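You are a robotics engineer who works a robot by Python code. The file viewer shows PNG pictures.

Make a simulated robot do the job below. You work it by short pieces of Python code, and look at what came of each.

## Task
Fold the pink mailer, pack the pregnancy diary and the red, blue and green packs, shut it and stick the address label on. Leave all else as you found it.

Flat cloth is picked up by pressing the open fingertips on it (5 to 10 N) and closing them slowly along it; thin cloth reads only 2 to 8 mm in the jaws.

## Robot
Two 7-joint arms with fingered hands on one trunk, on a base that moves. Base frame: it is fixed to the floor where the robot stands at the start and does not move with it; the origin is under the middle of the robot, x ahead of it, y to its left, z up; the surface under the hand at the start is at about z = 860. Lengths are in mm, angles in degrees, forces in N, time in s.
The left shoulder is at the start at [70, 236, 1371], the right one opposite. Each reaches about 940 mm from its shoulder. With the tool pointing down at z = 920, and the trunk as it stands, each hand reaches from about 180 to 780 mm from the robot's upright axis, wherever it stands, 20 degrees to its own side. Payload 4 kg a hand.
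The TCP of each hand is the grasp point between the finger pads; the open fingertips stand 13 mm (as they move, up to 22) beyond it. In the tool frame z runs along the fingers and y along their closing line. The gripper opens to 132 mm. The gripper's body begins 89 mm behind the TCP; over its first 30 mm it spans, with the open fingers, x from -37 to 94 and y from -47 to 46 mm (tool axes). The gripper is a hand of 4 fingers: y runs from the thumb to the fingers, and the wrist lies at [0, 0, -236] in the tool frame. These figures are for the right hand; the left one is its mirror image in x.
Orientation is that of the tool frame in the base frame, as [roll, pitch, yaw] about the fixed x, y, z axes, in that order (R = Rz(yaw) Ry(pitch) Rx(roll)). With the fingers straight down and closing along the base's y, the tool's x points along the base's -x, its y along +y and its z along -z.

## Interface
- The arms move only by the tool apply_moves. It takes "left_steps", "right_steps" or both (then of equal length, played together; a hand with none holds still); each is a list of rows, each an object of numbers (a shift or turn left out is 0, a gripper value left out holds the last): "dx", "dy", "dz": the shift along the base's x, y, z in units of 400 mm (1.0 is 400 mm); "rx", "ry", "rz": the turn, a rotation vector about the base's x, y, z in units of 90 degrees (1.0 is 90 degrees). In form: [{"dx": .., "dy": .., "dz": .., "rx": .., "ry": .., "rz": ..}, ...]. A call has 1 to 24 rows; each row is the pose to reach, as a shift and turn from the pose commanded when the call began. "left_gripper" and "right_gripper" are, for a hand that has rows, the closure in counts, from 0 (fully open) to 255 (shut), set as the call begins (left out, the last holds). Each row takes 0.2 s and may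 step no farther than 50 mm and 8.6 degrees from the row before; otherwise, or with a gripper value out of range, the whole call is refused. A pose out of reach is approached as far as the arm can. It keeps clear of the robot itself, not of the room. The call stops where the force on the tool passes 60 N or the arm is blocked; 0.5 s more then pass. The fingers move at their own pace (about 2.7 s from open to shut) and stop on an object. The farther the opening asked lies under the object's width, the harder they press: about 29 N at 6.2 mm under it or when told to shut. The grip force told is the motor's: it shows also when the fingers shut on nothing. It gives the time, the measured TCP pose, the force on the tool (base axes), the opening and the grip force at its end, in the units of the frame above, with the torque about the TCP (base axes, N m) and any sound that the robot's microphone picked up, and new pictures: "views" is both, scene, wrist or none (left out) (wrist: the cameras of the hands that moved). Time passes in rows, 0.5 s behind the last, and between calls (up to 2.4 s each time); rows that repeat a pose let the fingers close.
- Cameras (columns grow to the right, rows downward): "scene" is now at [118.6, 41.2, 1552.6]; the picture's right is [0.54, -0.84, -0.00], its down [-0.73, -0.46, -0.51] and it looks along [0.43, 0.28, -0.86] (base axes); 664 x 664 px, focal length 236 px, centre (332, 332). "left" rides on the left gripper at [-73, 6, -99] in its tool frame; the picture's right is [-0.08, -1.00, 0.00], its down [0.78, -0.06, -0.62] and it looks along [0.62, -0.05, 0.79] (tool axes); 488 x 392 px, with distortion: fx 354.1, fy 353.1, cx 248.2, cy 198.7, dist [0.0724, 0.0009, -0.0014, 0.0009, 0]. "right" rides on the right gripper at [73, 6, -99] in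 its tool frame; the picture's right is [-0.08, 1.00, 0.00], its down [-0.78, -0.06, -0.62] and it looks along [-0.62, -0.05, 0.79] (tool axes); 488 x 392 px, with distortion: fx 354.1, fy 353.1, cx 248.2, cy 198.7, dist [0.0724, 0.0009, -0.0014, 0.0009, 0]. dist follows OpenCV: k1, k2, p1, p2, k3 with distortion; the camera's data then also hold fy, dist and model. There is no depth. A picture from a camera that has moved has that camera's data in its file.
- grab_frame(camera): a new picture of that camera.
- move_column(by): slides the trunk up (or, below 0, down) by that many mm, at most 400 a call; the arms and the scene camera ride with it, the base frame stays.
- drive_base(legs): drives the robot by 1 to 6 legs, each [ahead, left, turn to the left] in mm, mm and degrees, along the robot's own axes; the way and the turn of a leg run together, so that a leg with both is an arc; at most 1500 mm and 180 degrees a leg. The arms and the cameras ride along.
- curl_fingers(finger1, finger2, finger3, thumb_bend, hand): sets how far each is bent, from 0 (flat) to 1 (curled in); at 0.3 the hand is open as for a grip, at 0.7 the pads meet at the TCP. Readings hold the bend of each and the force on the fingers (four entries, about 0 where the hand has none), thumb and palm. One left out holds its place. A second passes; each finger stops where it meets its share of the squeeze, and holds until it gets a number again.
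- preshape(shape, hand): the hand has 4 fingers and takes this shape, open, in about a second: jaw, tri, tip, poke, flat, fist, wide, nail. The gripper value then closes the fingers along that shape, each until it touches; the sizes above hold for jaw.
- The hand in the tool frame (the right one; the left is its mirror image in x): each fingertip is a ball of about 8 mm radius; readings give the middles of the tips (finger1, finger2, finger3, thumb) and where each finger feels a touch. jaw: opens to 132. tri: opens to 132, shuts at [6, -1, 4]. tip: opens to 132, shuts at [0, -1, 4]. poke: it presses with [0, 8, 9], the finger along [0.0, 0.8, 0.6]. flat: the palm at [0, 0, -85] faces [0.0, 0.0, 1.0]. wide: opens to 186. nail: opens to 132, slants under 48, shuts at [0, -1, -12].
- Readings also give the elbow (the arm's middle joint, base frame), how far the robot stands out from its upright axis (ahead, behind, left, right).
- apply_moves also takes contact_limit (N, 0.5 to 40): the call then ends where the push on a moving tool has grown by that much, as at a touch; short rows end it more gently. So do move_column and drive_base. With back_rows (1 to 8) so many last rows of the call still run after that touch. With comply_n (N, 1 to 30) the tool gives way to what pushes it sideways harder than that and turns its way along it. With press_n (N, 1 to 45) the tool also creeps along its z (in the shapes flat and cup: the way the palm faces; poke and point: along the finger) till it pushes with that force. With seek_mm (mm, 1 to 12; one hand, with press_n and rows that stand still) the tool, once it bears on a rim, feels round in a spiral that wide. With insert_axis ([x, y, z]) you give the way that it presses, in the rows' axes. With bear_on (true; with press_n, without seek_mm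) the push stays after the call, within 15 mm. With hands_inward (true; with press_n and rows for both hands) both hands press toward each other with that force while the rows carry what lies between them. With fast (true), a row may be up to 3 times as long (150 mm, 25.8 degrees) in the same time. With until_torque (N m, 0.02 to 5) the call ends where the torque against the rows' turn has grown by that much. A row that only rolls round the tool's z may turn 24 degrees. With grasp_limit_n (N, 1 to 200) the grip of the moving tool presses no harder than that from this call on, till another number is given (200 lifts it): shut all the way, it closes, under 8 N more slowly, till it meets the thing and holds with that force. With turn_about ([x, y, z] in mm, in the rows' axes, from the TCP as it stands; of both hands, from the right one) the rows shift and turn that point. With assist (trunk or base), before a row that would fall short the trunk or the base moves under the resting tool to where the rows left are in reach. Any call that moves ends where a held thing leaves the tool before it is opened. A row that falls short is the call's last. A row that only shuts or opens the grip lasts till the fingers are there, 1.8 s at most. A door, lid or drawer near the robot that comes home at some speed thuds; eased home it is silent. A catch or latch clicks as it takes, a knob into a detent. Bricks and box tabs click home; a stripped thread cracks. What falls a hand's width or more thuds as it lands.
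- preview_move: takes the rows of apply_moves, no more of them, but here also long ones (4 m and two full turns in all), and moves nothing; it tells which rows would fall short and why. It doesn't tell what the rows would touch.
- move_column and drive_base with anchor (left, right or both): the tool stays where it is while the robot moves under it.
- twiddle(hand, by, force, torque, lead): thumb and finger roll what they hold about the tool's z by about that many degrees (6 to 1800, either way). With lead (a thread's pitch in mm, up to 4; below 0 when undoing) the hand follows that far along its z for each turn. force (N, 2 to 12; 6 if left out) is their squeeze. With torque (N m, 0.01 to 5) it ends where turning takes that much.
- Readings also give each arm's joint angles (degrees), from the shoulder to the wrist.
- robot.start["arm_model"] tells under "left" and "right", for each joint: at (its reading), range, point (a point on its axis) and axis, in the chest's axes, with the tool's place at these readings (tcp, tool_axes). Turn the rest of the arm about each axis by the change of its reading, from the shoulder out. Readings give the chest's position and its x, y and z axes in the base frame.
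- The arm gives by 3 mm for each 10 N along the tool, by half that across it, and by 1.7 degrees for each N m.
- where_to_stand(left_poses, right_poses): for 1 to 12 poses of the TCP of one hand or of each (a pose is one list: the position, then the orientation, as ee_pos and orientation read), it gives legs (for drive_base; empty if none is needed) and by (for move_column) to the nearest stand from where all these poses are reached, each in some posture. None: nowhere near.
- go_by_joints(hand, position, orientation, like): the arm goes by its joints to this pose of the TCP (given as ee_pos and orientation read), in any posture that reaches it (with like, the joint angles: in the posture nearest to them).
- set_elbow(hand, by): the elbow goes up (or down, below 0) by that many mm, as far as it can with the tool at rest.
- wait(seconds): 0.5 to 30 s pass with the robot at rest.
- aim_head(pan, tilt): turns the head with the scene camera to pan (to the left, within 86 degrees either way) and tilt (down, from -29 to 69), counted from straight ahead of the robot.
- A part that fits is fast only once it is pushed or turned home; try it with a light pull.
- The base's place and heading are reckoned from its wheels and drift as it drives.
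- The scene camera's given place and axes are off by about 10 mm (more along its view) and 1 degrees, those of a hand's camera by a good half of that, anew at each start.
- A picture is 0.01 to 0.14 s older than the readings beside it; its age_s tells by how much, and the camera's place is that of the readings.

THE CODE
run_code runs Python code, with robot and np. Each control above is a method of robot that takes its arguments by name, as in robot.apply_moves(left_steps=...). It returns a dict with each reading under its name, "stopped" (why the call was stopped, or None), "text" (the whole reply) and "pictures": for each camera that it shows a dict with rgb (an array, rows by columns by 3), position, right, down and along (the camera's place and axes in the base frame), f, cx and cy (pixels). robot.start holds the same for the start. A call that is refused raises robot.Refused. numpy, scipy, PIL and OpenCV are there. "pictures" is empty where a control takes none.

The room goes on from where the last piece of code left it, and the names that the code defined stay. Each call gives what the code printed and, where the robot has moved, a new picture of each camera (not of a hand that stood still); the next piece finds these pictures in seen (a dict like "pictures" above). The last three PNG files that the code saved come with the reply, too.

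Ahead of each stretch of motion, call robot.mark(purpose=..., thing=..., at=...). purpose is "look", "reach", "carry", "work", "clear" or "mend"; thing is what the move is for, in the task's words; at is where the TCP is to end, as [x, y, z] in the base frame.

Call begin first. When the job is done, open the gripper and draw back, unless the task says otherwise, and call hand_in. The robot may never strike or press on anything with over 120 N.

Request:
begin()

```text
The code runs in /workdir/runs/start0.
t: 0.0
left_ee_pos: [410.6, 259.0, 1144.7]
left_orientation: [180.0, 0.0, 179.9]
left_ft_force: [-0.4, 0.3, 0.0]
left_moment: [-0.01, 0.03, -0.02]
left_grip_width: 131.8
left_grip_force: 0.0
left_shape: jaw
left_bend: [0.3, 0.3, 0.3, 0.3]
left_finger forces: [0.0, 0.0, 0.0, 0.1, 0.1, 0.1]
left_fingertips: [[-23.1, 73.6, 4.7], [-0.1, 75.1, 4.9], [23.6, 73.6, 4.8], [0.1, -76.0, 4.1]]
left_joint angles: [-31.0, 138.4, 32.6, 132.2, -55.2, 22.9, -103.8]
left_elbow: [233.7, 453.0, 1589.9]
right_ee_pos: [464.9, -137.9, 1117.7]
right_orientation: [179.9, -0.2, -180.0]
right_ft_force: [0.6, 0.6, -0.7]
right_moment: [0.02, 0.01, 0.05]
right_grip_width: 131.9
right_grip_force: 0.0
right_shape: jaw
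right_bend: [0.3, 0.3, 0.3, 0.3]
right_finger forces: [0.0, 0.1, 0.0, 0.1, 0.0, 0.0]
right_fingertips: [[22.9, 74.1, 4.8], [0.2, 74.5, 5.3], [-23.3, 74.0, 4.6], [0.5, -75.3, 3.7]]
right_joint angles: [107.1, 34.2, -99.9, 115.6, -83.7, 12.5, 80.9]
right_elbow: [362.2, -403.7, 1454.9]
trunk travel left (down, up): [-850.0, 90.0]
robot x, y, heading: [-2.5, 3.9, -0.1]
stands out: [511.0, 288.0, 535.0, 474.0]
chest position: [4.8, 0.3, 1371.8]
chest axes: [[1.0, 0.0, -0.0033], [0.0, 1.0, -0.0004], [0.0033, 0.0004, 1.0]]
head pan, tilt: [32.5, 59.2]
at 0 s; pictures: scene, right, left
```

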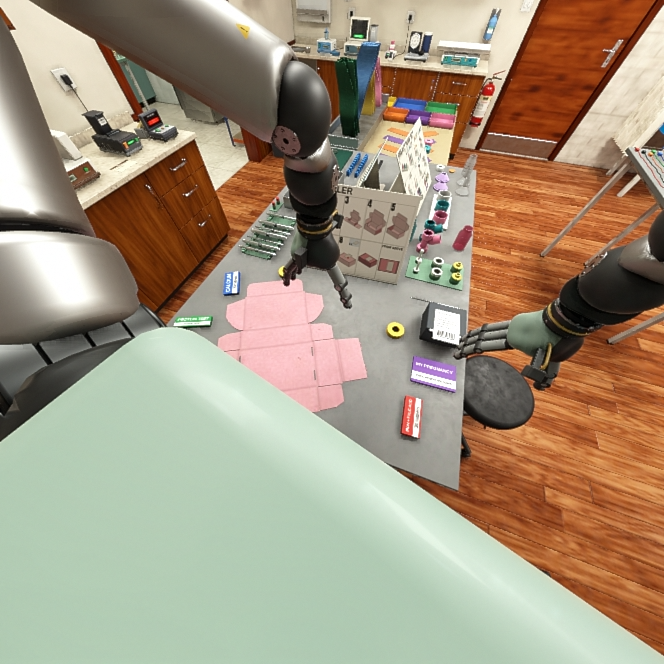

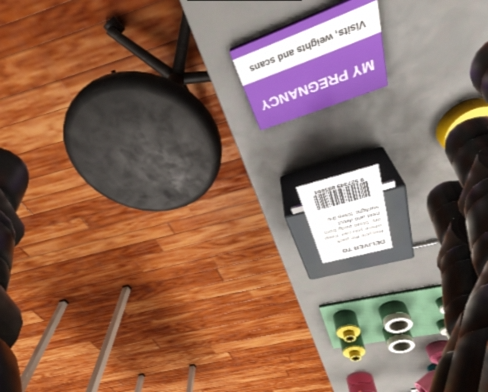

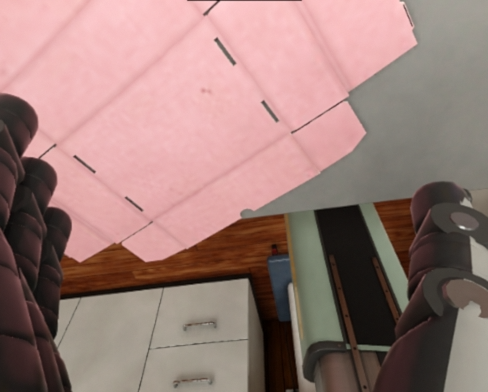

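```python
import numpy as np, cv2, json
from PIL import Image
s=robot.start
print(s.keys())
for k,v in s['pictures'].items():
    print(k,{kk:(vv if kk!='rgb' else vv.shape) for kk,vv in v.items()})
print(json.dumps(s['arm_model'],default=lambda x: np.asarray(x).tolist()))
def crop(rgb,x0,y0,x1,y1,sc,name):
    im=Image.fromarray(np.asarray(rgb).astype(np.uint8)).crop((x0,y0,x1,y1)).resize((int((x1-x0)*sc),int((y1-y0)*sc)),Image.LANCZOS)
    im.save(name)
P0=s['pictures']
crop(P0['scene']['rgb'],160,230,490,500,4,'a.png')
crop(P0['scene']['rgb'],300,150,450,300,7,'b.png')
print([m for m in dir(robot) if not m.startswith('_')])
```

```text
dict_keys(['stopped', 'text', 't', 'left_ee_pos', 'left_orientation', 'left_ft_force', 'left_moment', 'left_grip_width', 'left_grip_force', 'left_shape', 'left_bend', 'left_finger forces', 'left_fingertips', 'left_joint angles', 'left_elbow', 'right_ee_pos', 'right_orientation', 'right_ft_force', 'right_moment', 'right_grip_width', 'right_grip_force', 'right_shape', 'right_bend', 'right_finger forces', 'right_fingertips', 'right_joint angles', 'right_elbow', 'trunk travel left (down, up)', 'robot x, y, heading', 'stands out', 'chest position', 'chest axes', 'head pan, tilt', 'pictures', 'arm_model'])
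scene {'position': array([ 118.6,   41.2, 1552.6]), 'right': array([ 0.5377, -0.8431, -0.0014]), 'down': array([-0.7257, -0.462 , -0.5098]), 'along': array([ 0.4292,  0.2752, -0.8603]), 'f': 236.3, 'cx': 332.0, 'cy': 332.0, 'age_s': 0.018, 'rgb': (664, 664, 3)}
right {'position': array([ 391.2, -131.8, 1216. ]), 'right': array([ 7.700e-02,  9.971e-01, -1.000e-04]), 'down': array([ 0.785 , -0.0606,  0.6165]), 'along': array([ 0.6147, -0.0475, -0.7874]), 'f': 354.1, 'cx': 248.2, 'cy': 198.7, 'fy': 353.1, 'dist': array([ 0.0724,  0.0009, -0.0014,  0.0009,  0.    ]), 'model': 'radial', 'age_s': 0.025, 'rgb': (392, 488, 3)}
left {'position': array([ 484.9,  266. , 1244.4]), 'right': array([ 0.0778, -0.997 ,  0.0021]), 'down': array([-0.7837, -0.0599,  0.6182]), 'along': array([-0.6163, -0.0497, -0.786 ]), 'f': 354.1, 'cx': 248.2, 'cy': 198.7, 'fy': 353.1, 'dist': array([ 0.0724,  0.0009, -0.0014,  0.0009,  0.    ]), 'model': 'radial', 'age_s': 0.048, 'rgb': (392, 488, 3)}
{"left": {"at": [-30.96, 138.44, 32.63, 132.15, -55.17, 22.87, -103.83], "range": [[-66.0, 170.0], [-23.0, 147.0], [-147.0, 147.0], [2.0, 144.0], [-84.0, 84.0], [-115.0, 115.0], [-172.0, 172.0]], "point": [[65.5, 161.7, 0.6], [65.5, 234.9, 0.6], [105.4, 304.0, 67.6], [227.0, 452.6, 220.1], [371.3, 251.1, 85.8], [401.4, 258.3, 13.7], [401.7, 258.3, -41.3]], "axis": [[0.0, -1.0, -0.0004], [0.8592, 0.0002, -0.5116], [-0.3828, -0.6631, -0.6432], [0.1774, 0.6305, -0.7556], [-0.8923, -0.2209, -0.3938], [-0.2395, 0.9709, -0.0019], [-0.0059, 0.0006, 1.0]], "slides": [false, false, false, false, false, false, false], "tcp": [402.7, 258.2, -222.6], "tool_axes": [[-1.0, -0.0006, -0.0059], [-0.0006, 1.0, -0.0006], [0.0059, -0.0006, -1.0]]}, "right": {"at": [107.06, 34.17, -99.88, 115.63, -83.7, 12.46, 80.94], "range": [[-66.0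, 170.0], [-23.0, 147.0], [-147.0, 147.0], [2.0, 144.0], [-84.0, 84.0], [-115.0, 115.0], [-172.0, 172.0]], "point": [[65.5, -162.8, 0.4], [65.5, -236.1, 0.4], [147.9, -294.6, 25.9], [358.2, -405.7, 85.5], [439.0, -136.5, 62.9], [456.2, -139.1, -13.6], [456.5, -139.1, -68.6]], "axis": [[0.0, -1.0, -0.0004], [0.2965, 0.0004, -0.955], [0.7901, -0.5618, 0.2451], [-0.2, 0.1416, 0.9695], [0.963, -0.154, 0.2212], [0.1576, 0.9875, 0.0014], [0.0056, 0.0006, -1.0]], "slides": [false, false, false, false, false, false, false], "tcp": [457.5, -139.0, -250.0], "tool_axes": [[-1.0, 0.0002, -0.0056], [0.0002, 1.0, 0.0006], [0.0056, 0.0006, -1.0]]}}
['Refused', 'start']
at 0 s; pictures: a.png, b.png
```

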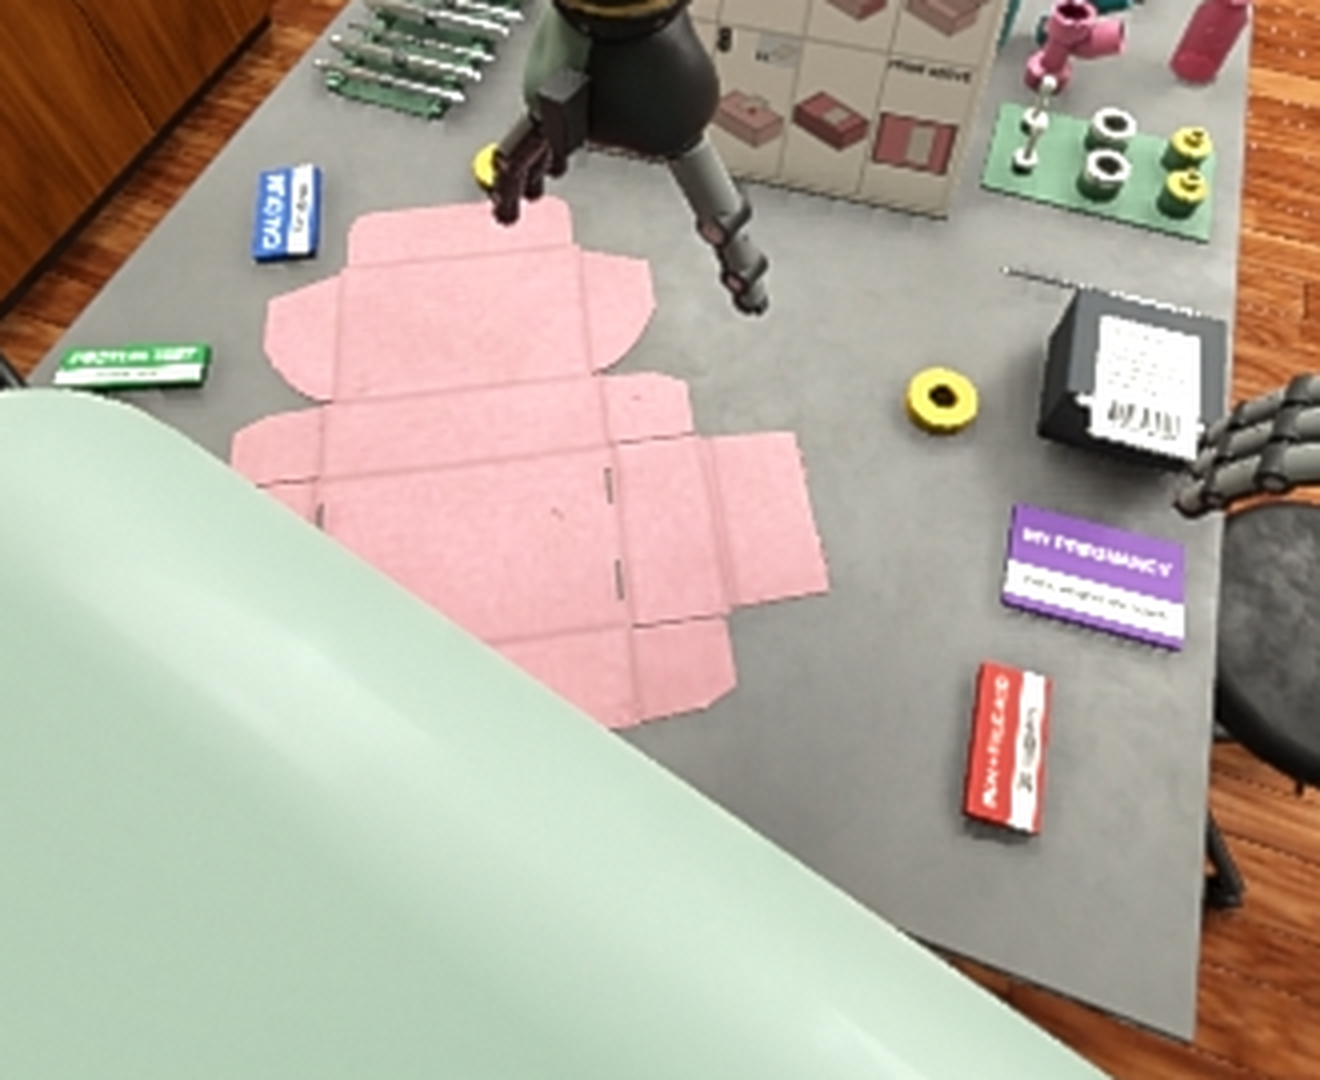

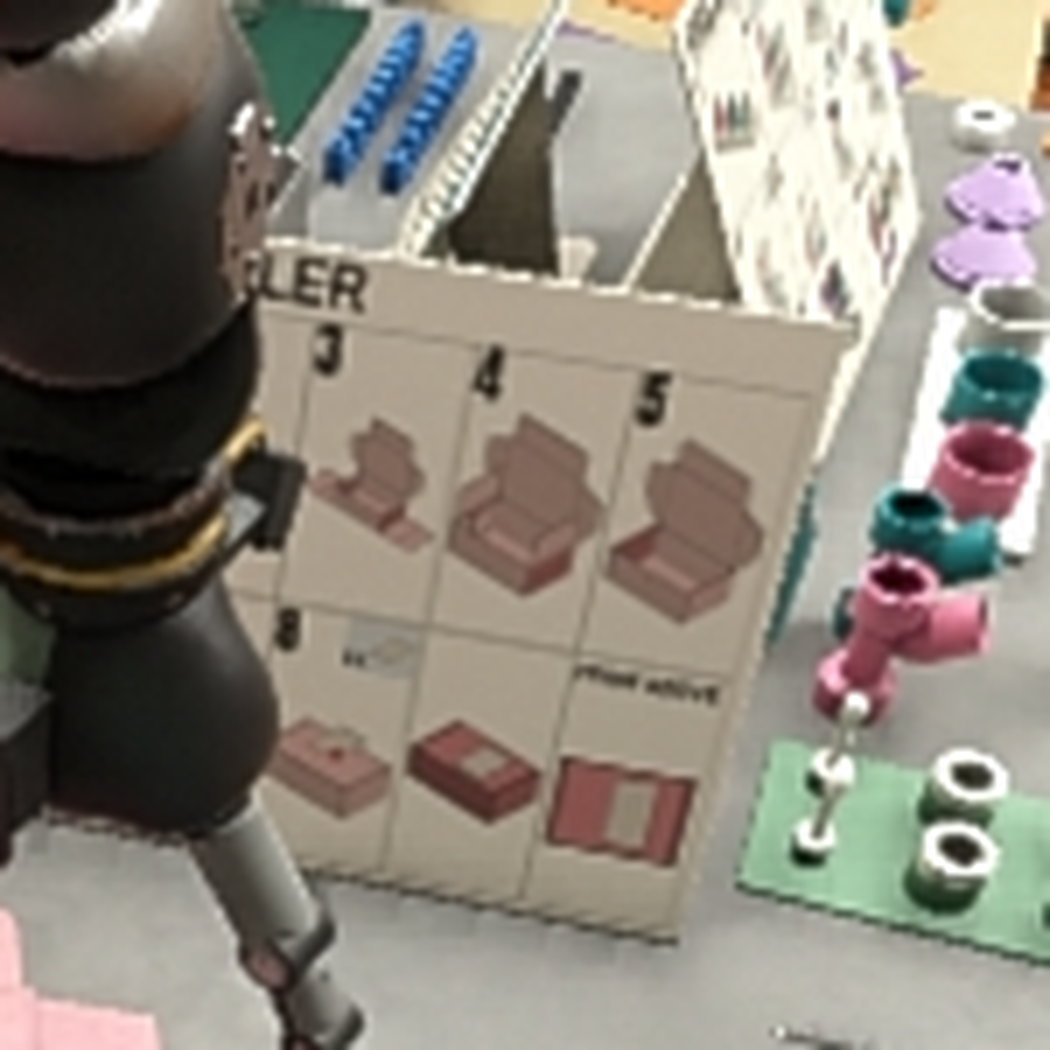

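```python
from scipy.spatial.transform import Rotation as Rot
def camM(c):
    return np.array([c['right'],c['down'],c['along']],float)
def proj(c,P):
    P=np.asarray(P,float); sh=P.shape[:-1]
    q=(P.reshape(-1,3)-np.asarray(c['position']))@camM(c).T
    z=q[:,2].copy(); z[z<1e-3]=1e-3
    x=q[:,0]/z; y=q[:,1]/z
    if 'dist' in c:
        k1,k2,p1,p2,k3=c['dist']; r2=x*x+y*y
        rad=1+k1*r2+k2*r2*r2+k3*r2**3
        xd=x*rad+2*p1*x*y+p2*(r2+2*x*x); yd=y*rad+p1*(r2+2*y*y)+2*p2*x*y
        x,y=xd,yd
    u=c['f']*x+c['cx']; v=c.get('fy',c['f'])*y+c['cy']
    return np.stack([u,v],-1).reshape(sh+(2,))
def ray(c,u,v):
    x=(u-c['cx'])/c['f']; y=(v-c['cy'])/c.get('fy',c['f'])
    if 'dist' in c:
        K=np.array([[c['f'],0,c['cx']],[0,c['fy'],c['cy']],[0,0,1]])
        p=cv2.undistortPoints(np.array([[[u,v]]],float),K,np.array(c['dist'],float))[0,0]
        x,y=p
    d=camM(c).T@np.array([x,y,1.0])
    return d/np.linalg.norm(d)
def bp(c,u,v,z=860):
    d=ray(c,u,v); o=np.asarray(c['position'],float)
    return o+d*(z-o[2])/d[2]
def ortho(c,x0,x1,y0,y1,z=860,sc=2,name=None,grid=50):
    # image up = +x ; image left = +y
    H=int((x1-x0)*sc); W=int((y1-y0)*sc)
    xs=x1-(np.arange(H)+.5)/sc; ys=y1-(np.arange(W)+.5)/sc
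    X,Y=np.meshgrid(xs,ys,indexing='ij')
    uv=proj(c,np.stack([X,Y,np.full_like(X,z)],-1)).astype(np.float32)
    im=cv2.remap(np.asarray(c['rgb']).astype(np.uint8),uv[...,0],uv[...,1],cv2.INTER_CUBIC)
    im=np.ascontiguousarray(im)
    if grid:
        ov=im.copy()
        for x in np.arange(np.ceil(x0/grid)*grid,x1,grid):
            r=int((x1-x)*sc); cv2.line(ov,(0,r),(W,r),(0,255,255),1); cv2.putText(im,str(int(x)),(2,r-2),0,0.4,(0,0,0),1); cv2.putText(ov,str(int(x)),(2,r-2),0,0.4,(0,0,0),1)
        for y in np.arange(np.ceil(y0/grid)*grid,y1,grid):
            cc=int((y1-y)*sc); cv2.line(ov,(cc,0),(cc,H),(0,255,255),1); cv2.putText(im,str(int(y)),(cc+2,12),0,0.4,(0,0,0),1);cv2.putText(ov,str(int(y)),(cc+2,12),0,0.4,(0,0,0),1)
        im=cv2.addWeighted(im,0.7,ov,0.3,0)
    if name: Image.fromarray(im).save(name)
    return im
ortho(P0['scene'],-50,850,-300,800,860,1.2,'a.png')
ortho(P0['left'],50,500,50,600,860,2,'b.png')
ortho(P0['right'],350,900,-300,100,860,2,'c.png')
```

```text
at 0 s; pictures: a.png, b.png, c.png
```

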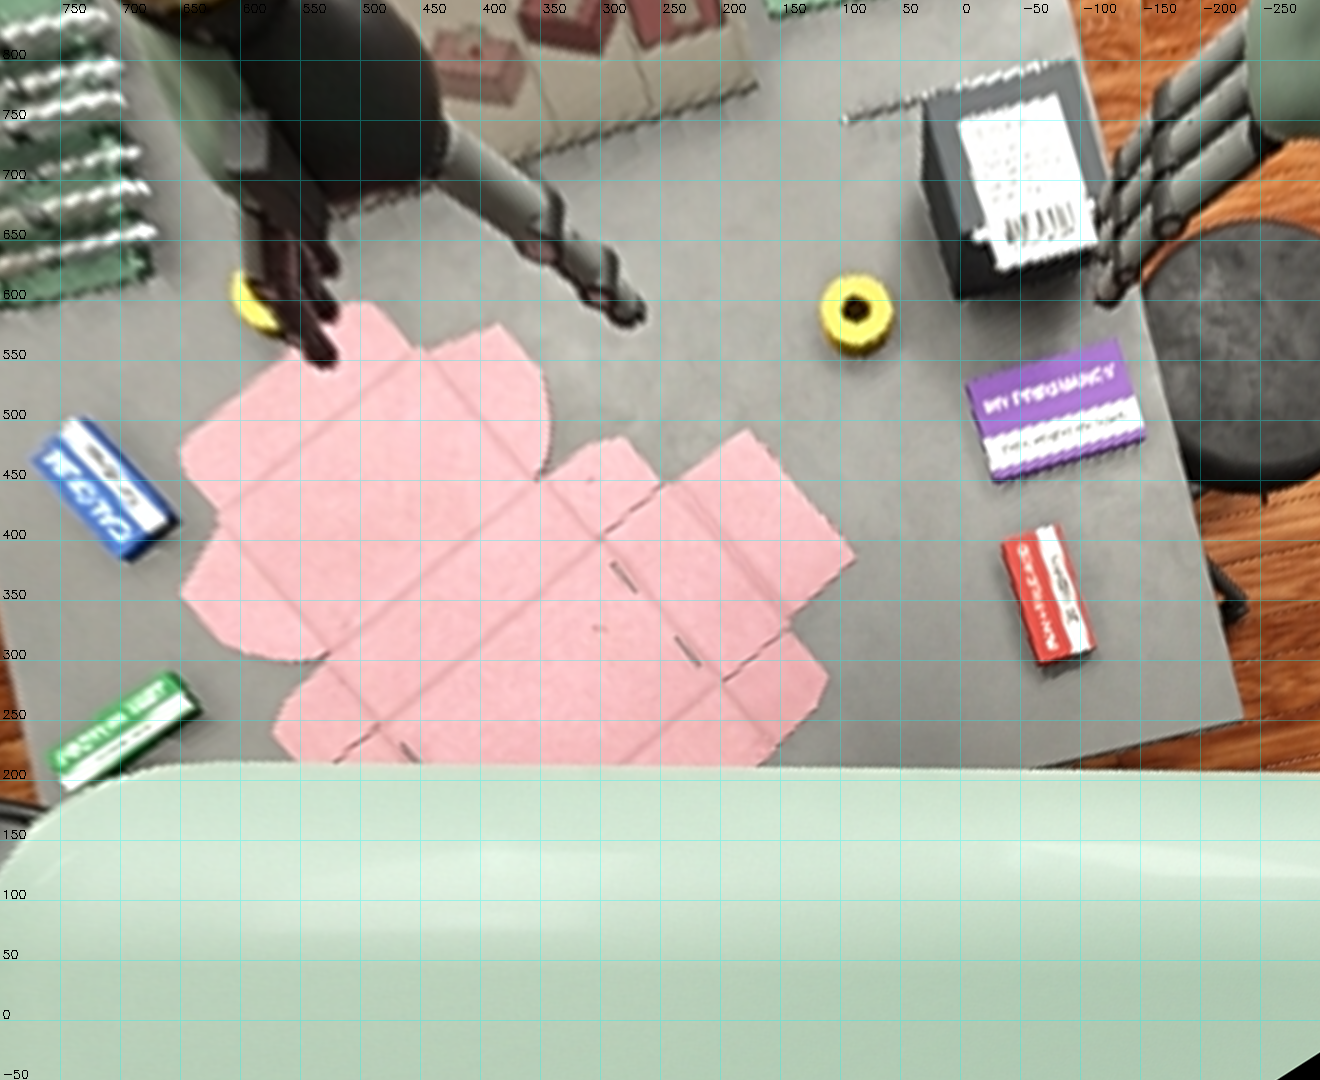

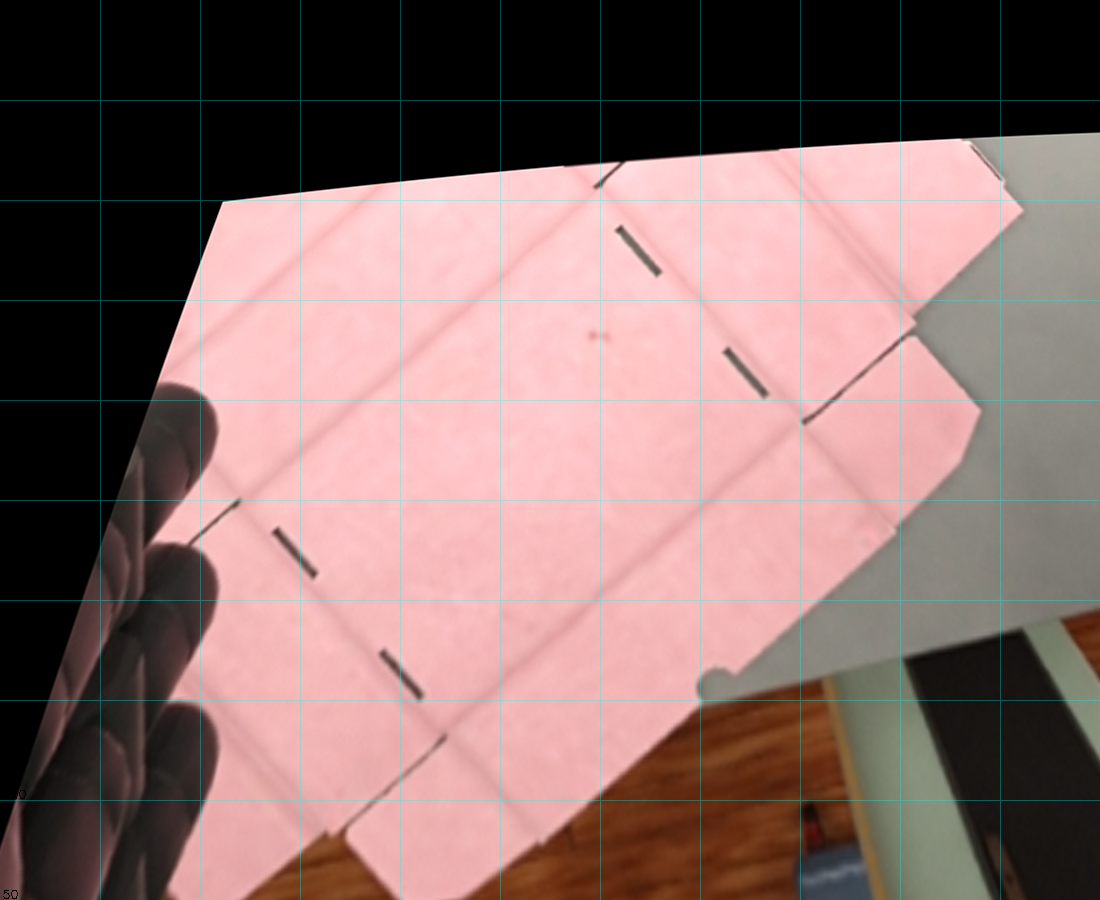

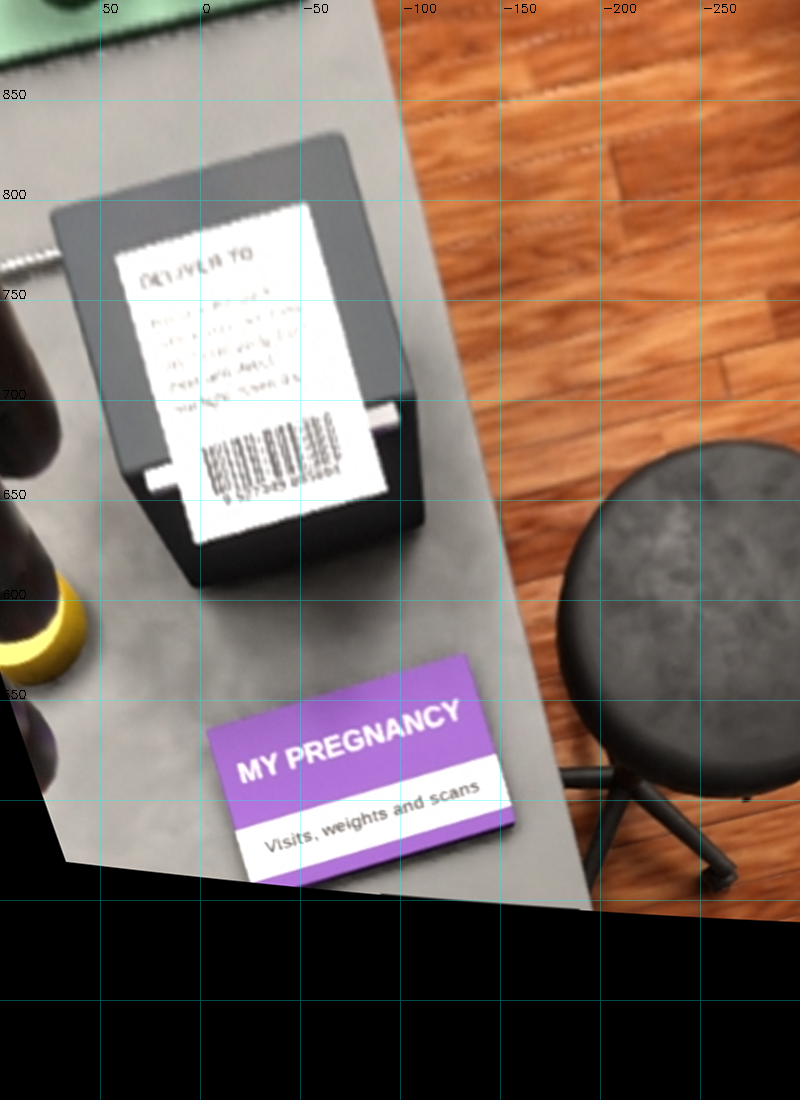

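```python
def frame(cx,cy,ang):
    a=np.radians(ang); return dict(o=np.array([cx,cy,0.]),R=np.array([[np.cos(a),-np.sin(a),0],[np.sin(a),np.cos(a),0],[0,0,1]]),ang=ang)
def F2W(F,p): return np.asarray(p,float)@F['R'].T+F['o']
def W2F(F,p): return (np.asarray(p,float)-F['o'])@F['R']
def orthoF(c,F,x0,x1,y0,y1,z=860,sc=2,name=None,grid=50,gain=None):
    H=int((x1-x0)*sc); W=int((y1-y0)*sc)
    xs=x1-(np.arange(H)+.5)/sc; ys=y1-(np.arange(W)+.5)/sc
    X,Y=np.meshgrid(xs,ys,indexing='ij')
    uv=proj(c,F2W(F,np.stack([X,Y,np.full_like(X,z)],-1))).astype(np.float32)
    rgb=np.asarray(c['rgb']).astype(np.uint8)
    if gain: rgb=np.clip((rgb.astype(float)-gain[0])*gain[1]+128,0,255).astype(np.uint8)
    im=np.ascontiguousarray(cv2.remap(rgb,uv[...,0],uv[...,1],cv2.INTER_CUBIC))
    if grid:
        ov=im.copy()
        for x in np.arange(np.ceil(x0/grid)*grid,x1,grid):
            r=int((x1-x)*sc); cv2.line(ov,(0,r),(W,r),(0,255,255),1)
        for y in np.arange(np.ceil(y0/grid)*grid,y1,grid):
            cc=int((y1-y)*sc); cv2.line(ov,(cc,0),(cc,H),(0,255,255),1)
        im=cv2.addWeighted(im,0.7,ov,0.3,0)
        for x in np.arange(np.ceil(x0/grid)*grid,x1,grid):
            r=int((x1-x)*sc); cv2.putText(im,str(int(x)),(2,r-2),0,0.4,(0,0,255),1)
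        for y in np.arange(np.ceil(y0/grid)*grid,y1,grid):
            cc=int((y1-y)*sc); cv2.putText(im,str(int(y)),(cc+2,12),0,0.4,(0,0,255),1)
    if name: Image.fromarray(im).save(name)
    return im
B0=frame(269,339.6,41.4)
orthoF(P0['left'],B0,-180,180,-300,300,860,2.5,'a.png',gain=(170,2.0));
orthoF(P0['scene'],B0,-180,420,-320,320,860,2,'b.png',gain=(170,2.0));
crop(P0['left']['rgb'],280,0,488,200,5,'c.png')
```

```text
at 0 s; pictures: a.png, b.png, c.png
```

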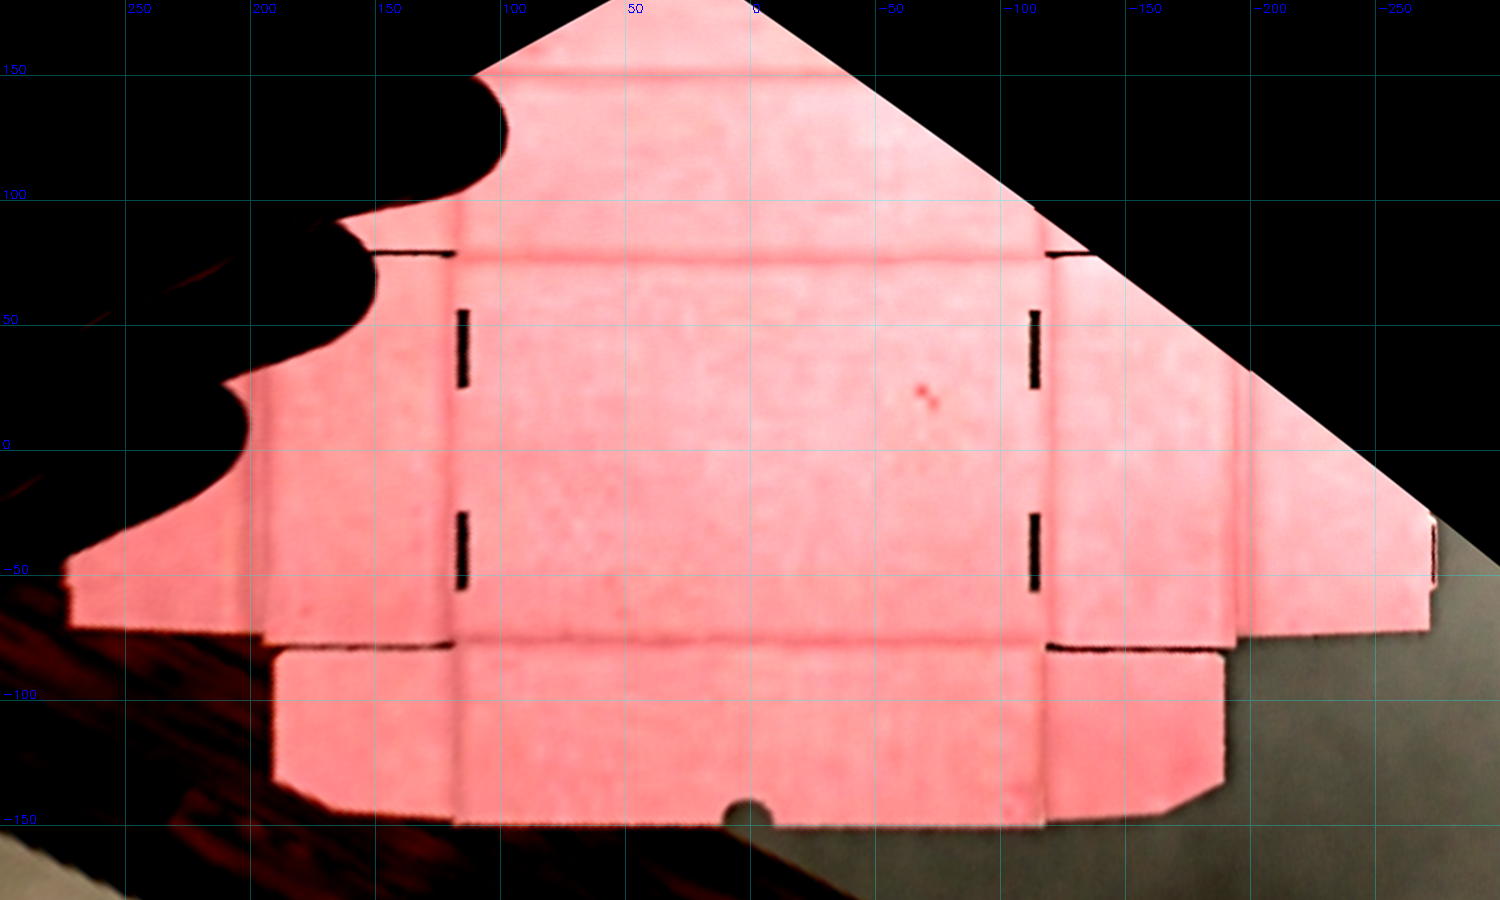

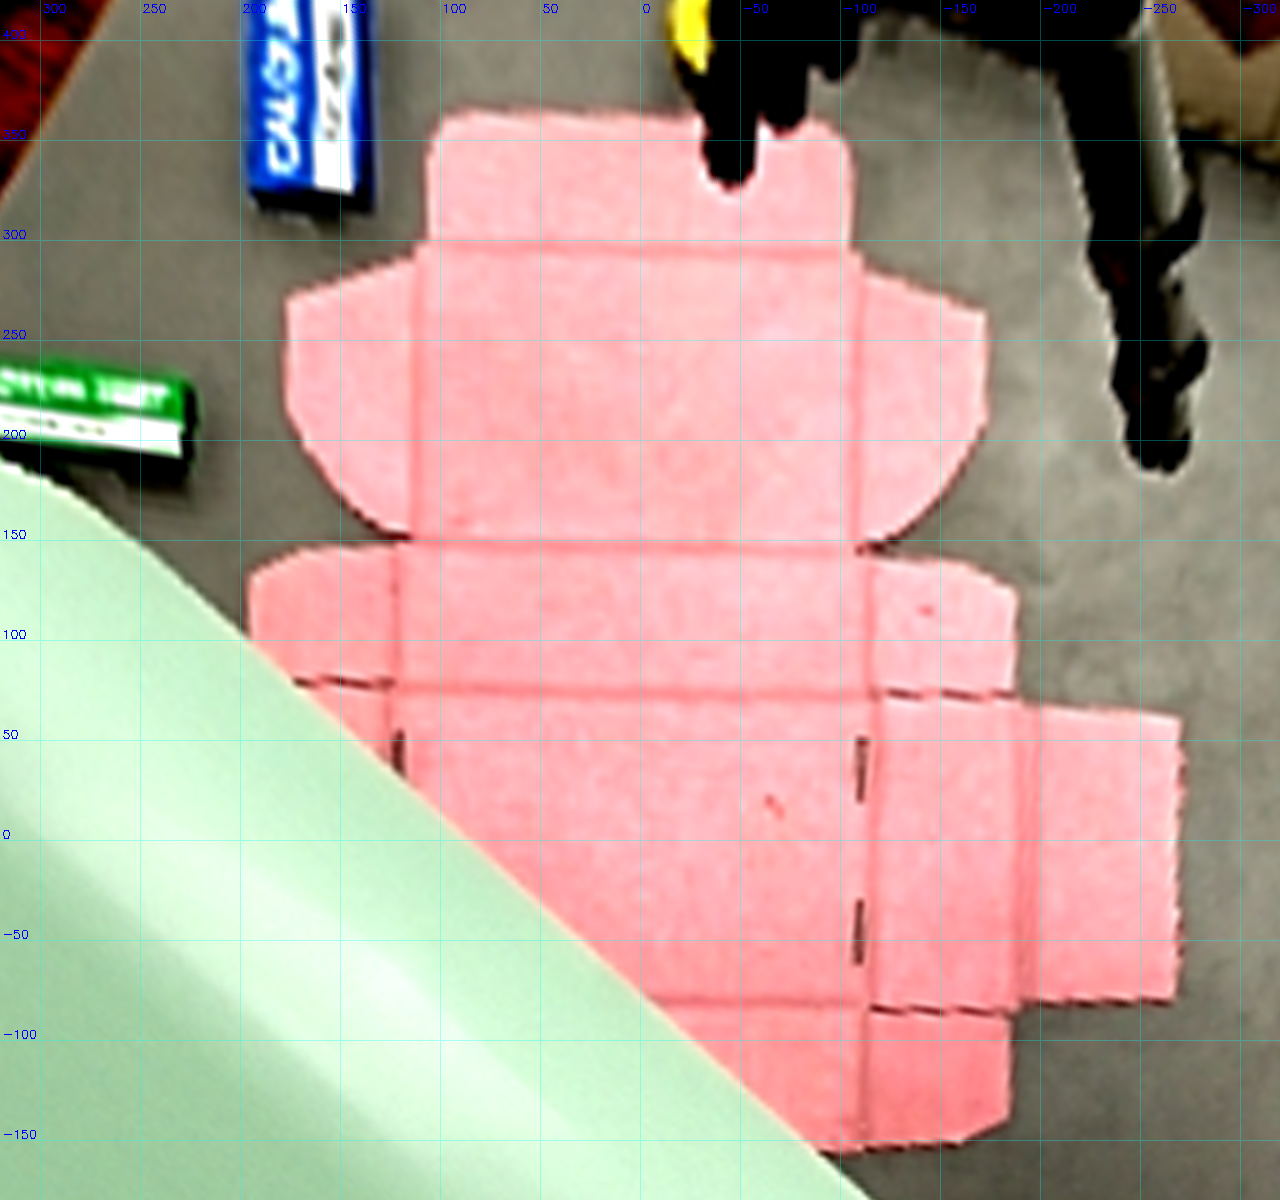

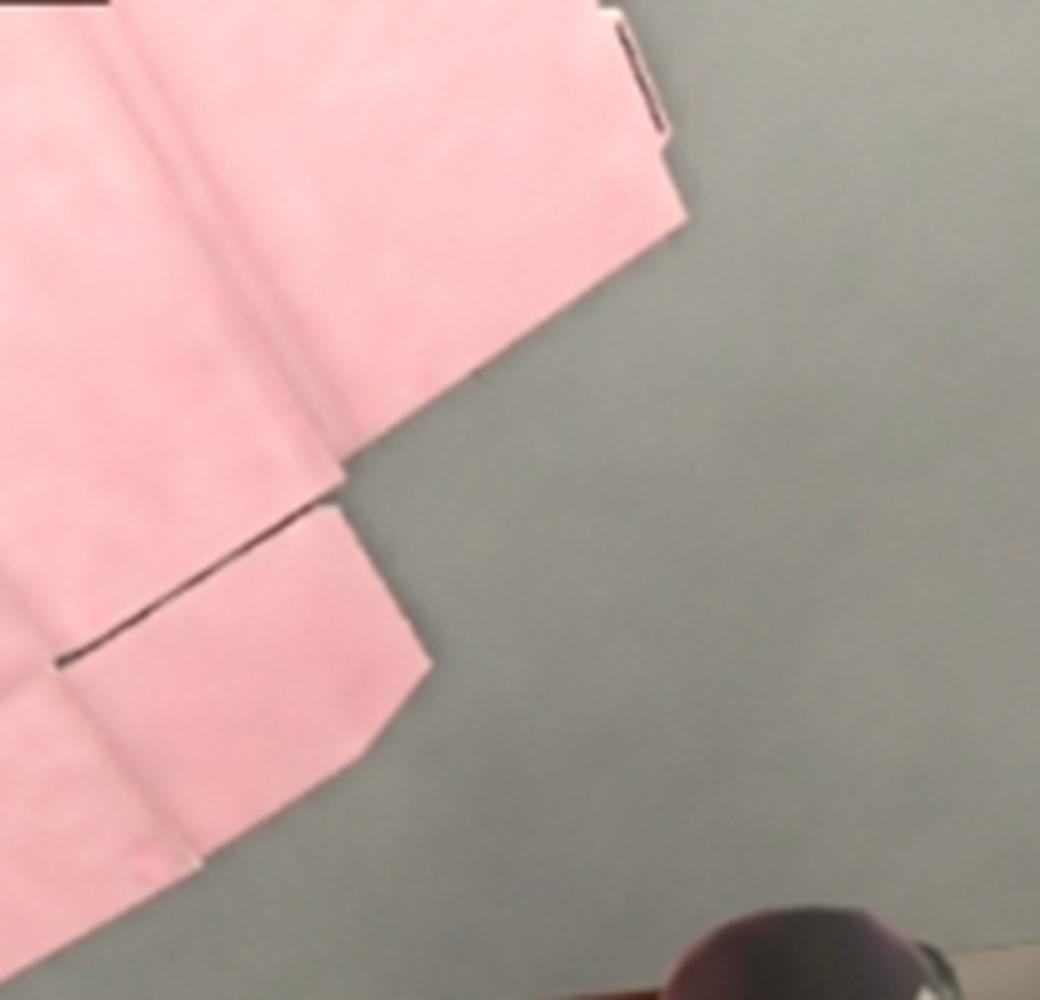

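```python
crop(P0['left']['rgb'],230,170,488,392,4,'a.png')
c=P0['left']
for uv in [(287,215),(315,210),(358,205),(372,203),(303,345),(335,340),(400,335),(412,335)]:
    d=ray(c,*uv); o=c['position']
    print(uv,[np.round(o+d*(x-o[0])/d[0]).tolist() for x in (100,50,0,-50,-100)])
print('table edge',bp(c,243,217),bp(c,430,193),bp(P0['scene'],458,489),bp(P0['scene'],390,463),bp(P0['scene'],466,340),bp(P0['scene'],170,320),bp(P0['scene'],220,270))
ortho(P0['scene'],-300,1200,-600,1400,860,0.6,'b.png',grid=100);
crop(P0['scene']['rgb'],0,200,260,460,4,'c.png')
```

```text
(287, 215) [[100.0, 169.0, 792.0], [50.0, 157.0, 733.0], [0.0, 144.0, 674.0], [-50.0, 132.0, 615.0], [-100.0, 119.0, 557.0]]
(315, 210) [[100.0, 119.0, 774.0], [50.0, 100.0, 713.0], [0.0, 81.0, 652.0], [-50.0, 62.0, 591.0], [-100.0, 43.0, 530.0]]
(358, 205) [[100.0, 39.0, 753.0], [50.0, 10.0, 689.0], [-0.0, -20.0, 625.0], [-50.0, -49.0, 561.0], [-100.0, -79.0, 497.0]]
(372, 203) [[100.0, 12.0, 745.0], [50.0, -21.0, 680.0], [-0.0, -54.0, 615.0], [-50.0, -87.0, 550.0], [-100.0, -120.0, 485.0]]
(303, 345) [[100.0, 172.0, 1023.0], [50.0, 160.0, 994.0], [0.0, 147.0, 965.0], [-50.0, 135.0, 936.0], [-100.0, 123.0, 908.0]]
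(335, 340) [[100.0, 133.0, 1015.0], [50.0, 115.0, 985.0], [0.0, 98.0, 955.0], [-50.0, 81.0, 925.0], [-100.0, 63.0, 895.0]]
(400, 335) [[100.0, 52.0, 1003.0], [50.0, 24.0, 972.0], [0.0, -4.0, 940.0], [-50.0, -32.0, 909.0], [-100.0, -60.0, 878.0]]
(412, 335) [[100.0, 37.0, 1002.0], [50.0, 7.0, 971.0], [0.0, -23.0, 939.0], [-50.0, -52.0, 908.0], [-100.0, -82.0, 876.0]]
table edge [149.40684478 246.54450114 860.        ] [ 2.11546277e+02 -4.34667589e-01  8.60000000e+02] [ 253.53973954 -236.65421281  860.        ] [214.84183844 -72.60893647 860.        ] [ 678.0933582 -131.1254984  860.       ] [199.55843096 769.71095197 860.        ] [466.63111145 800.73425016 860.        ]
at 0 s; pictures: a.png, b.png, c.png
```

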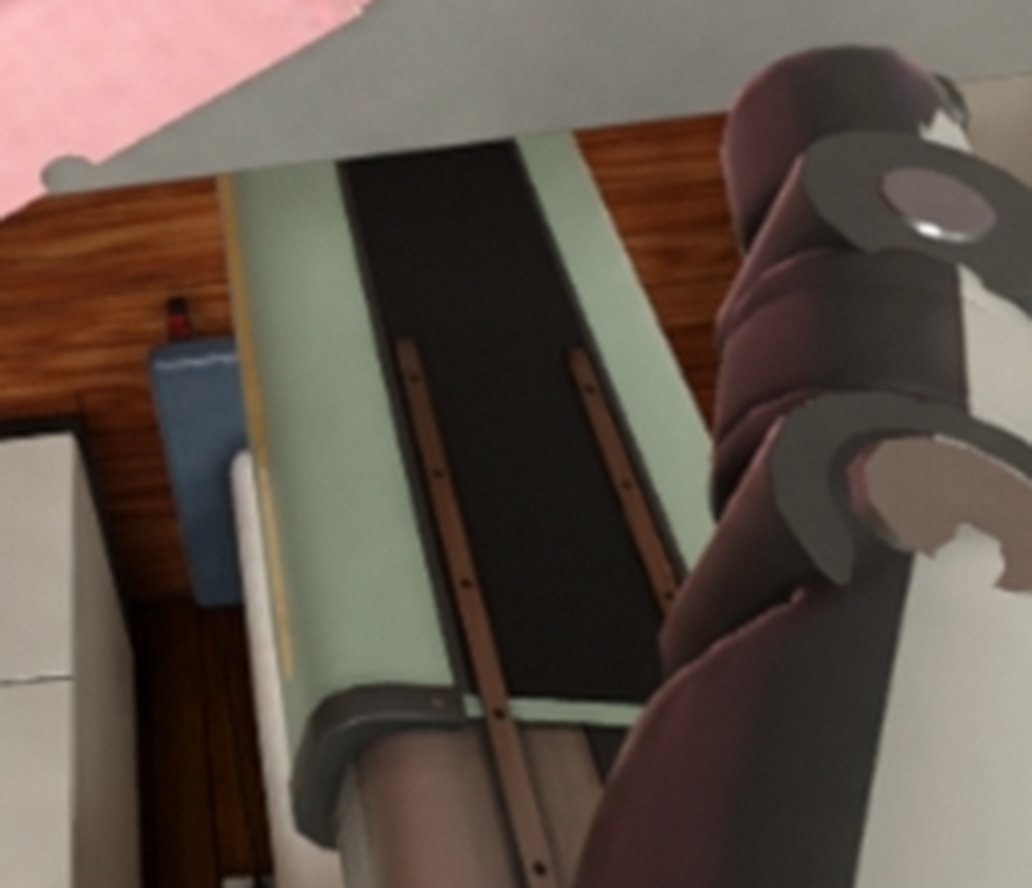

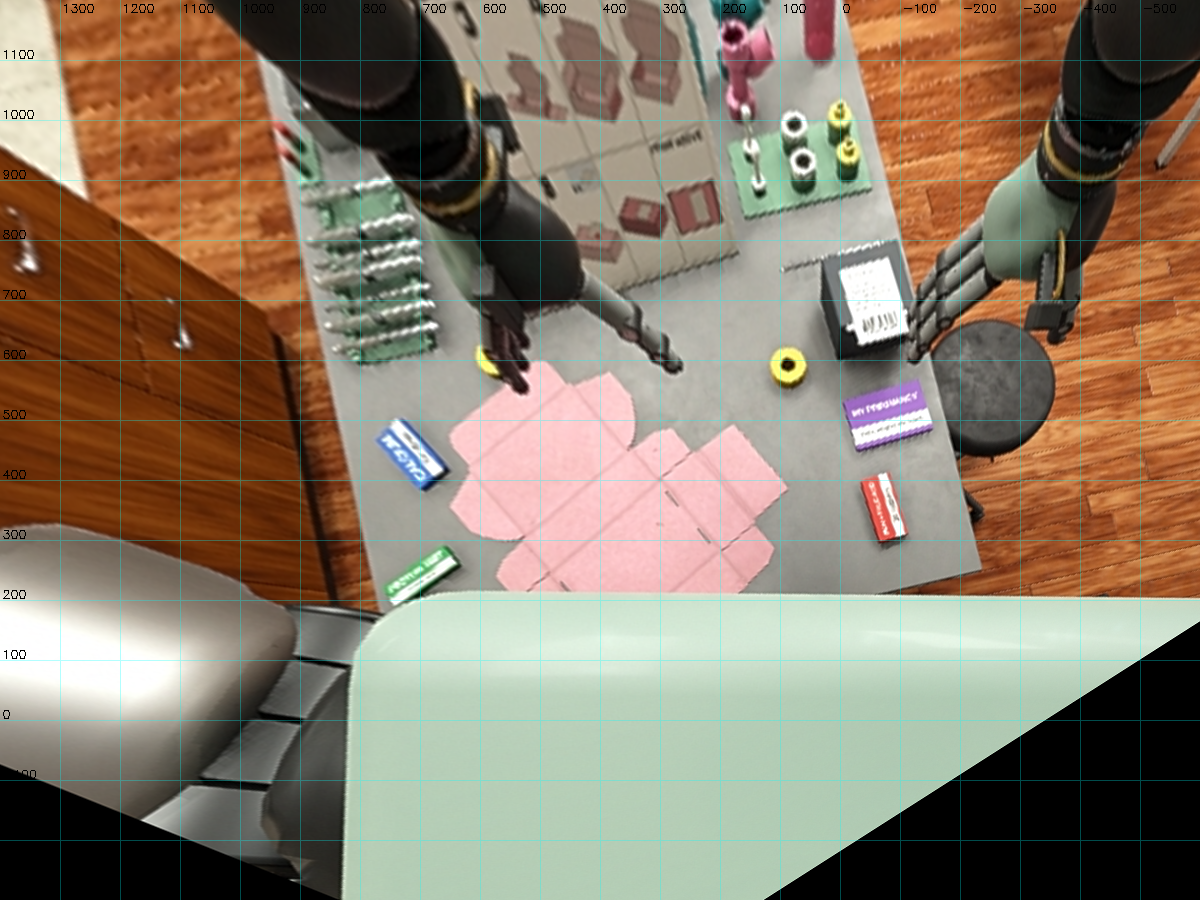

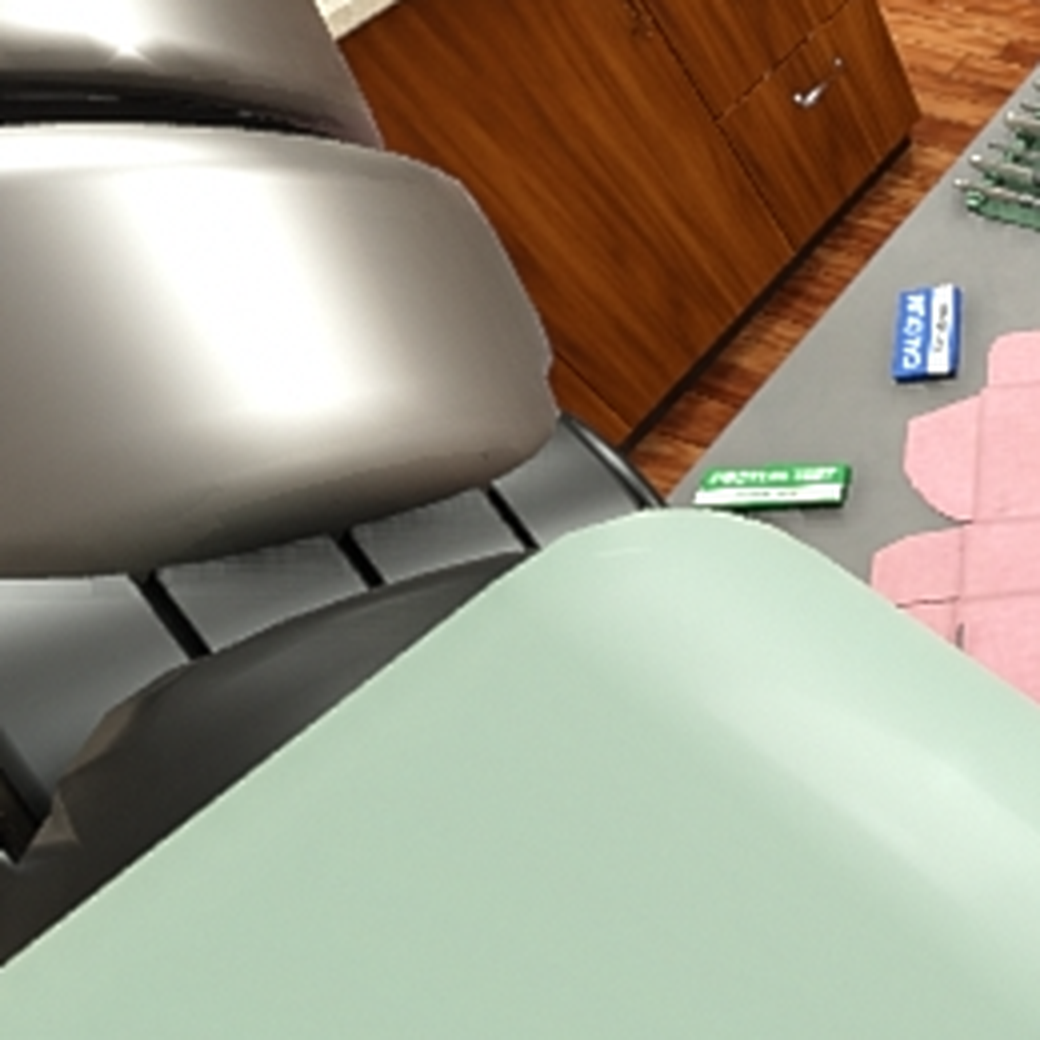

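```python
from scipy.optimize import least_squares
AM=robot.start['arm_model']
def rodr(ax,th):
    ax=np.asarray(ax,float); ax=ax/np.linalg.norm(ax)
    K=np.array([[0,-ax[2],ax[1]],[ax[2],0,-ax[0]],[-ax[1],ax[0],0]])
    return np.eye(3)+np.sin(th)*K+(1-np.cos(th))*K@K
def fk(h,q,full=False):
    m=AM[h]; R=np.eye(3); t=np.zeros(3); pts=[]; axs=[]
    for i in range(7):
        p=np.array(m['point'][i],float); a=np.array(m['axis'][i],float)
        pts.append(R@p+t); axs.append(R@a)
        Ri=rodr(a,np.radians(q[i]-m['at'][i]))
        t=t+R@(p-Ri@p); R=R@Ri
    P=R@np.array(m['tcp'],float)+t; T=R@np.array(m['tool_axes'],float).T
    return (P,T,np.array(pts),np.array(axs)) if full else (P,T)
def ik(h,P,T,q0,w=0.02,margin=3,iters=60):
    lo=np.array(AM[h]['range'])[:,0]+margin; hi=np.array(AM[h]['range'])[:,1]-margin
    q=np.clip(np.array(q0,float),lo,hi)
    for it in range(iters):
        p,t,pts,axs=fk(h,q,True)
        e=np.r_[P-p,200*Rot.from_matrix(T@t.T).as_rotvec()]
        if np.linalg.norm(e)<0.3: break
        J=np.r_[np.cross(axs,p-pts).T,200*axs.T]
        free=np.ones(7,bool)
        for _ in range(3):
            Jf=J*free
            dq=np.degrees(Jf.T@np.linalg.solve(Jf@Jf.T+100*np.eye(6),e))
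            bad=((q>=hi)&(dq>0))|((q<=lo)&(dq<0))
            if not bad.any(): break
            free&=~bad
        mx=np.abs(dq).max()
        if mx>15: dq*=15/mx
        q=np.clip(q+dq,lo,hi)
    p,t=fk(h,q)
    return q,np.linalg.norm(P-p),np.degrees(np.linalg.norm(Rot.from_matrix(T@t.T).as_rotvec()))
def ik_all(h,P,T,n=20,seed=0):
    rng=np.random.default_rng(seed); r=np.array(AM[h]['range']); out=[]
    for i in range(n):
        q,ep,er=ik(h,P,T,r[:,0]+rng.random(7)*(r[:,1]-r[:,0]))
        if ep<1 and er<1: out.append(q)
    return out
def Rdown(yaw): # yaw = direction of tool y (thumb->fingers) in the plane
    a=np.radians(yaw); y=np.array([np.cos(a),np.sin(a),0]); z=np.array([0,0,-1.]); return np.array([np.cross(y,z),y,z]).T
for h in ('left','right'):
    print(h)
    for yaw in range(-180,180,45):
        P=np.array([410,0,880-1372.]); sol=ik_all(h,P,Rdown(yaw),10)
        print(yaw,len(sol))
        for q in sorted(sol,key=lambda q:q[0])[::3]: print('    ',np.round(q),np.round(fk(h,q,True)[2][3]))
```

```text
left
-180 2
     [  14.    4.  -52.  101.   42. -111. -169.] [ 172.  237. -331.]
-135 1
     [  16.    5.  -54.  100.   46. -112. -126.] [ 178.  239. -329.]
-90 0
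-45 0
0 2
     [  99.   -4. -137.  101.  -42.    1. -169.] [410. 190.  31.]
45 2
     [  69.   12.  -97.   94.  -80.  -21. -143.] [ 388.  276. -126.]
90 3
     [ 69.  12. -97.  94. -80. -21. -98.] [ 387.  276. -128.]
135 3
     [   5.   -3.  -35.  103.    1. -109.  169.] [ 122.  198. -342.]
right
-180 2
     [  15.    4.  -52.  100.   42. -112. -169.] [ 173. -237. -331.]
-135 3
     [   5.   -3.  -35.  103.    1. -109.  169.] [ 123. -199. -342.]
-90 3
     [ 69.  12. -97.  94. -80. -21. -98.] [ 387. -276. -128.]
-45 2
     [  69.   12.  -97.   94.  -80.  -21. -143.] [ 388. -276. -126.]
0 2
     [  99.   -4. -137.  100.  -42.    1. -169.] [ 410. -191.   30.]
45 0
90 0
135 1
     [  16.    5.  -54.  100.   46. -112. -126.] [ 179. -240. -330.]
at 0 s; pictures: none, as the robot has not moved
```

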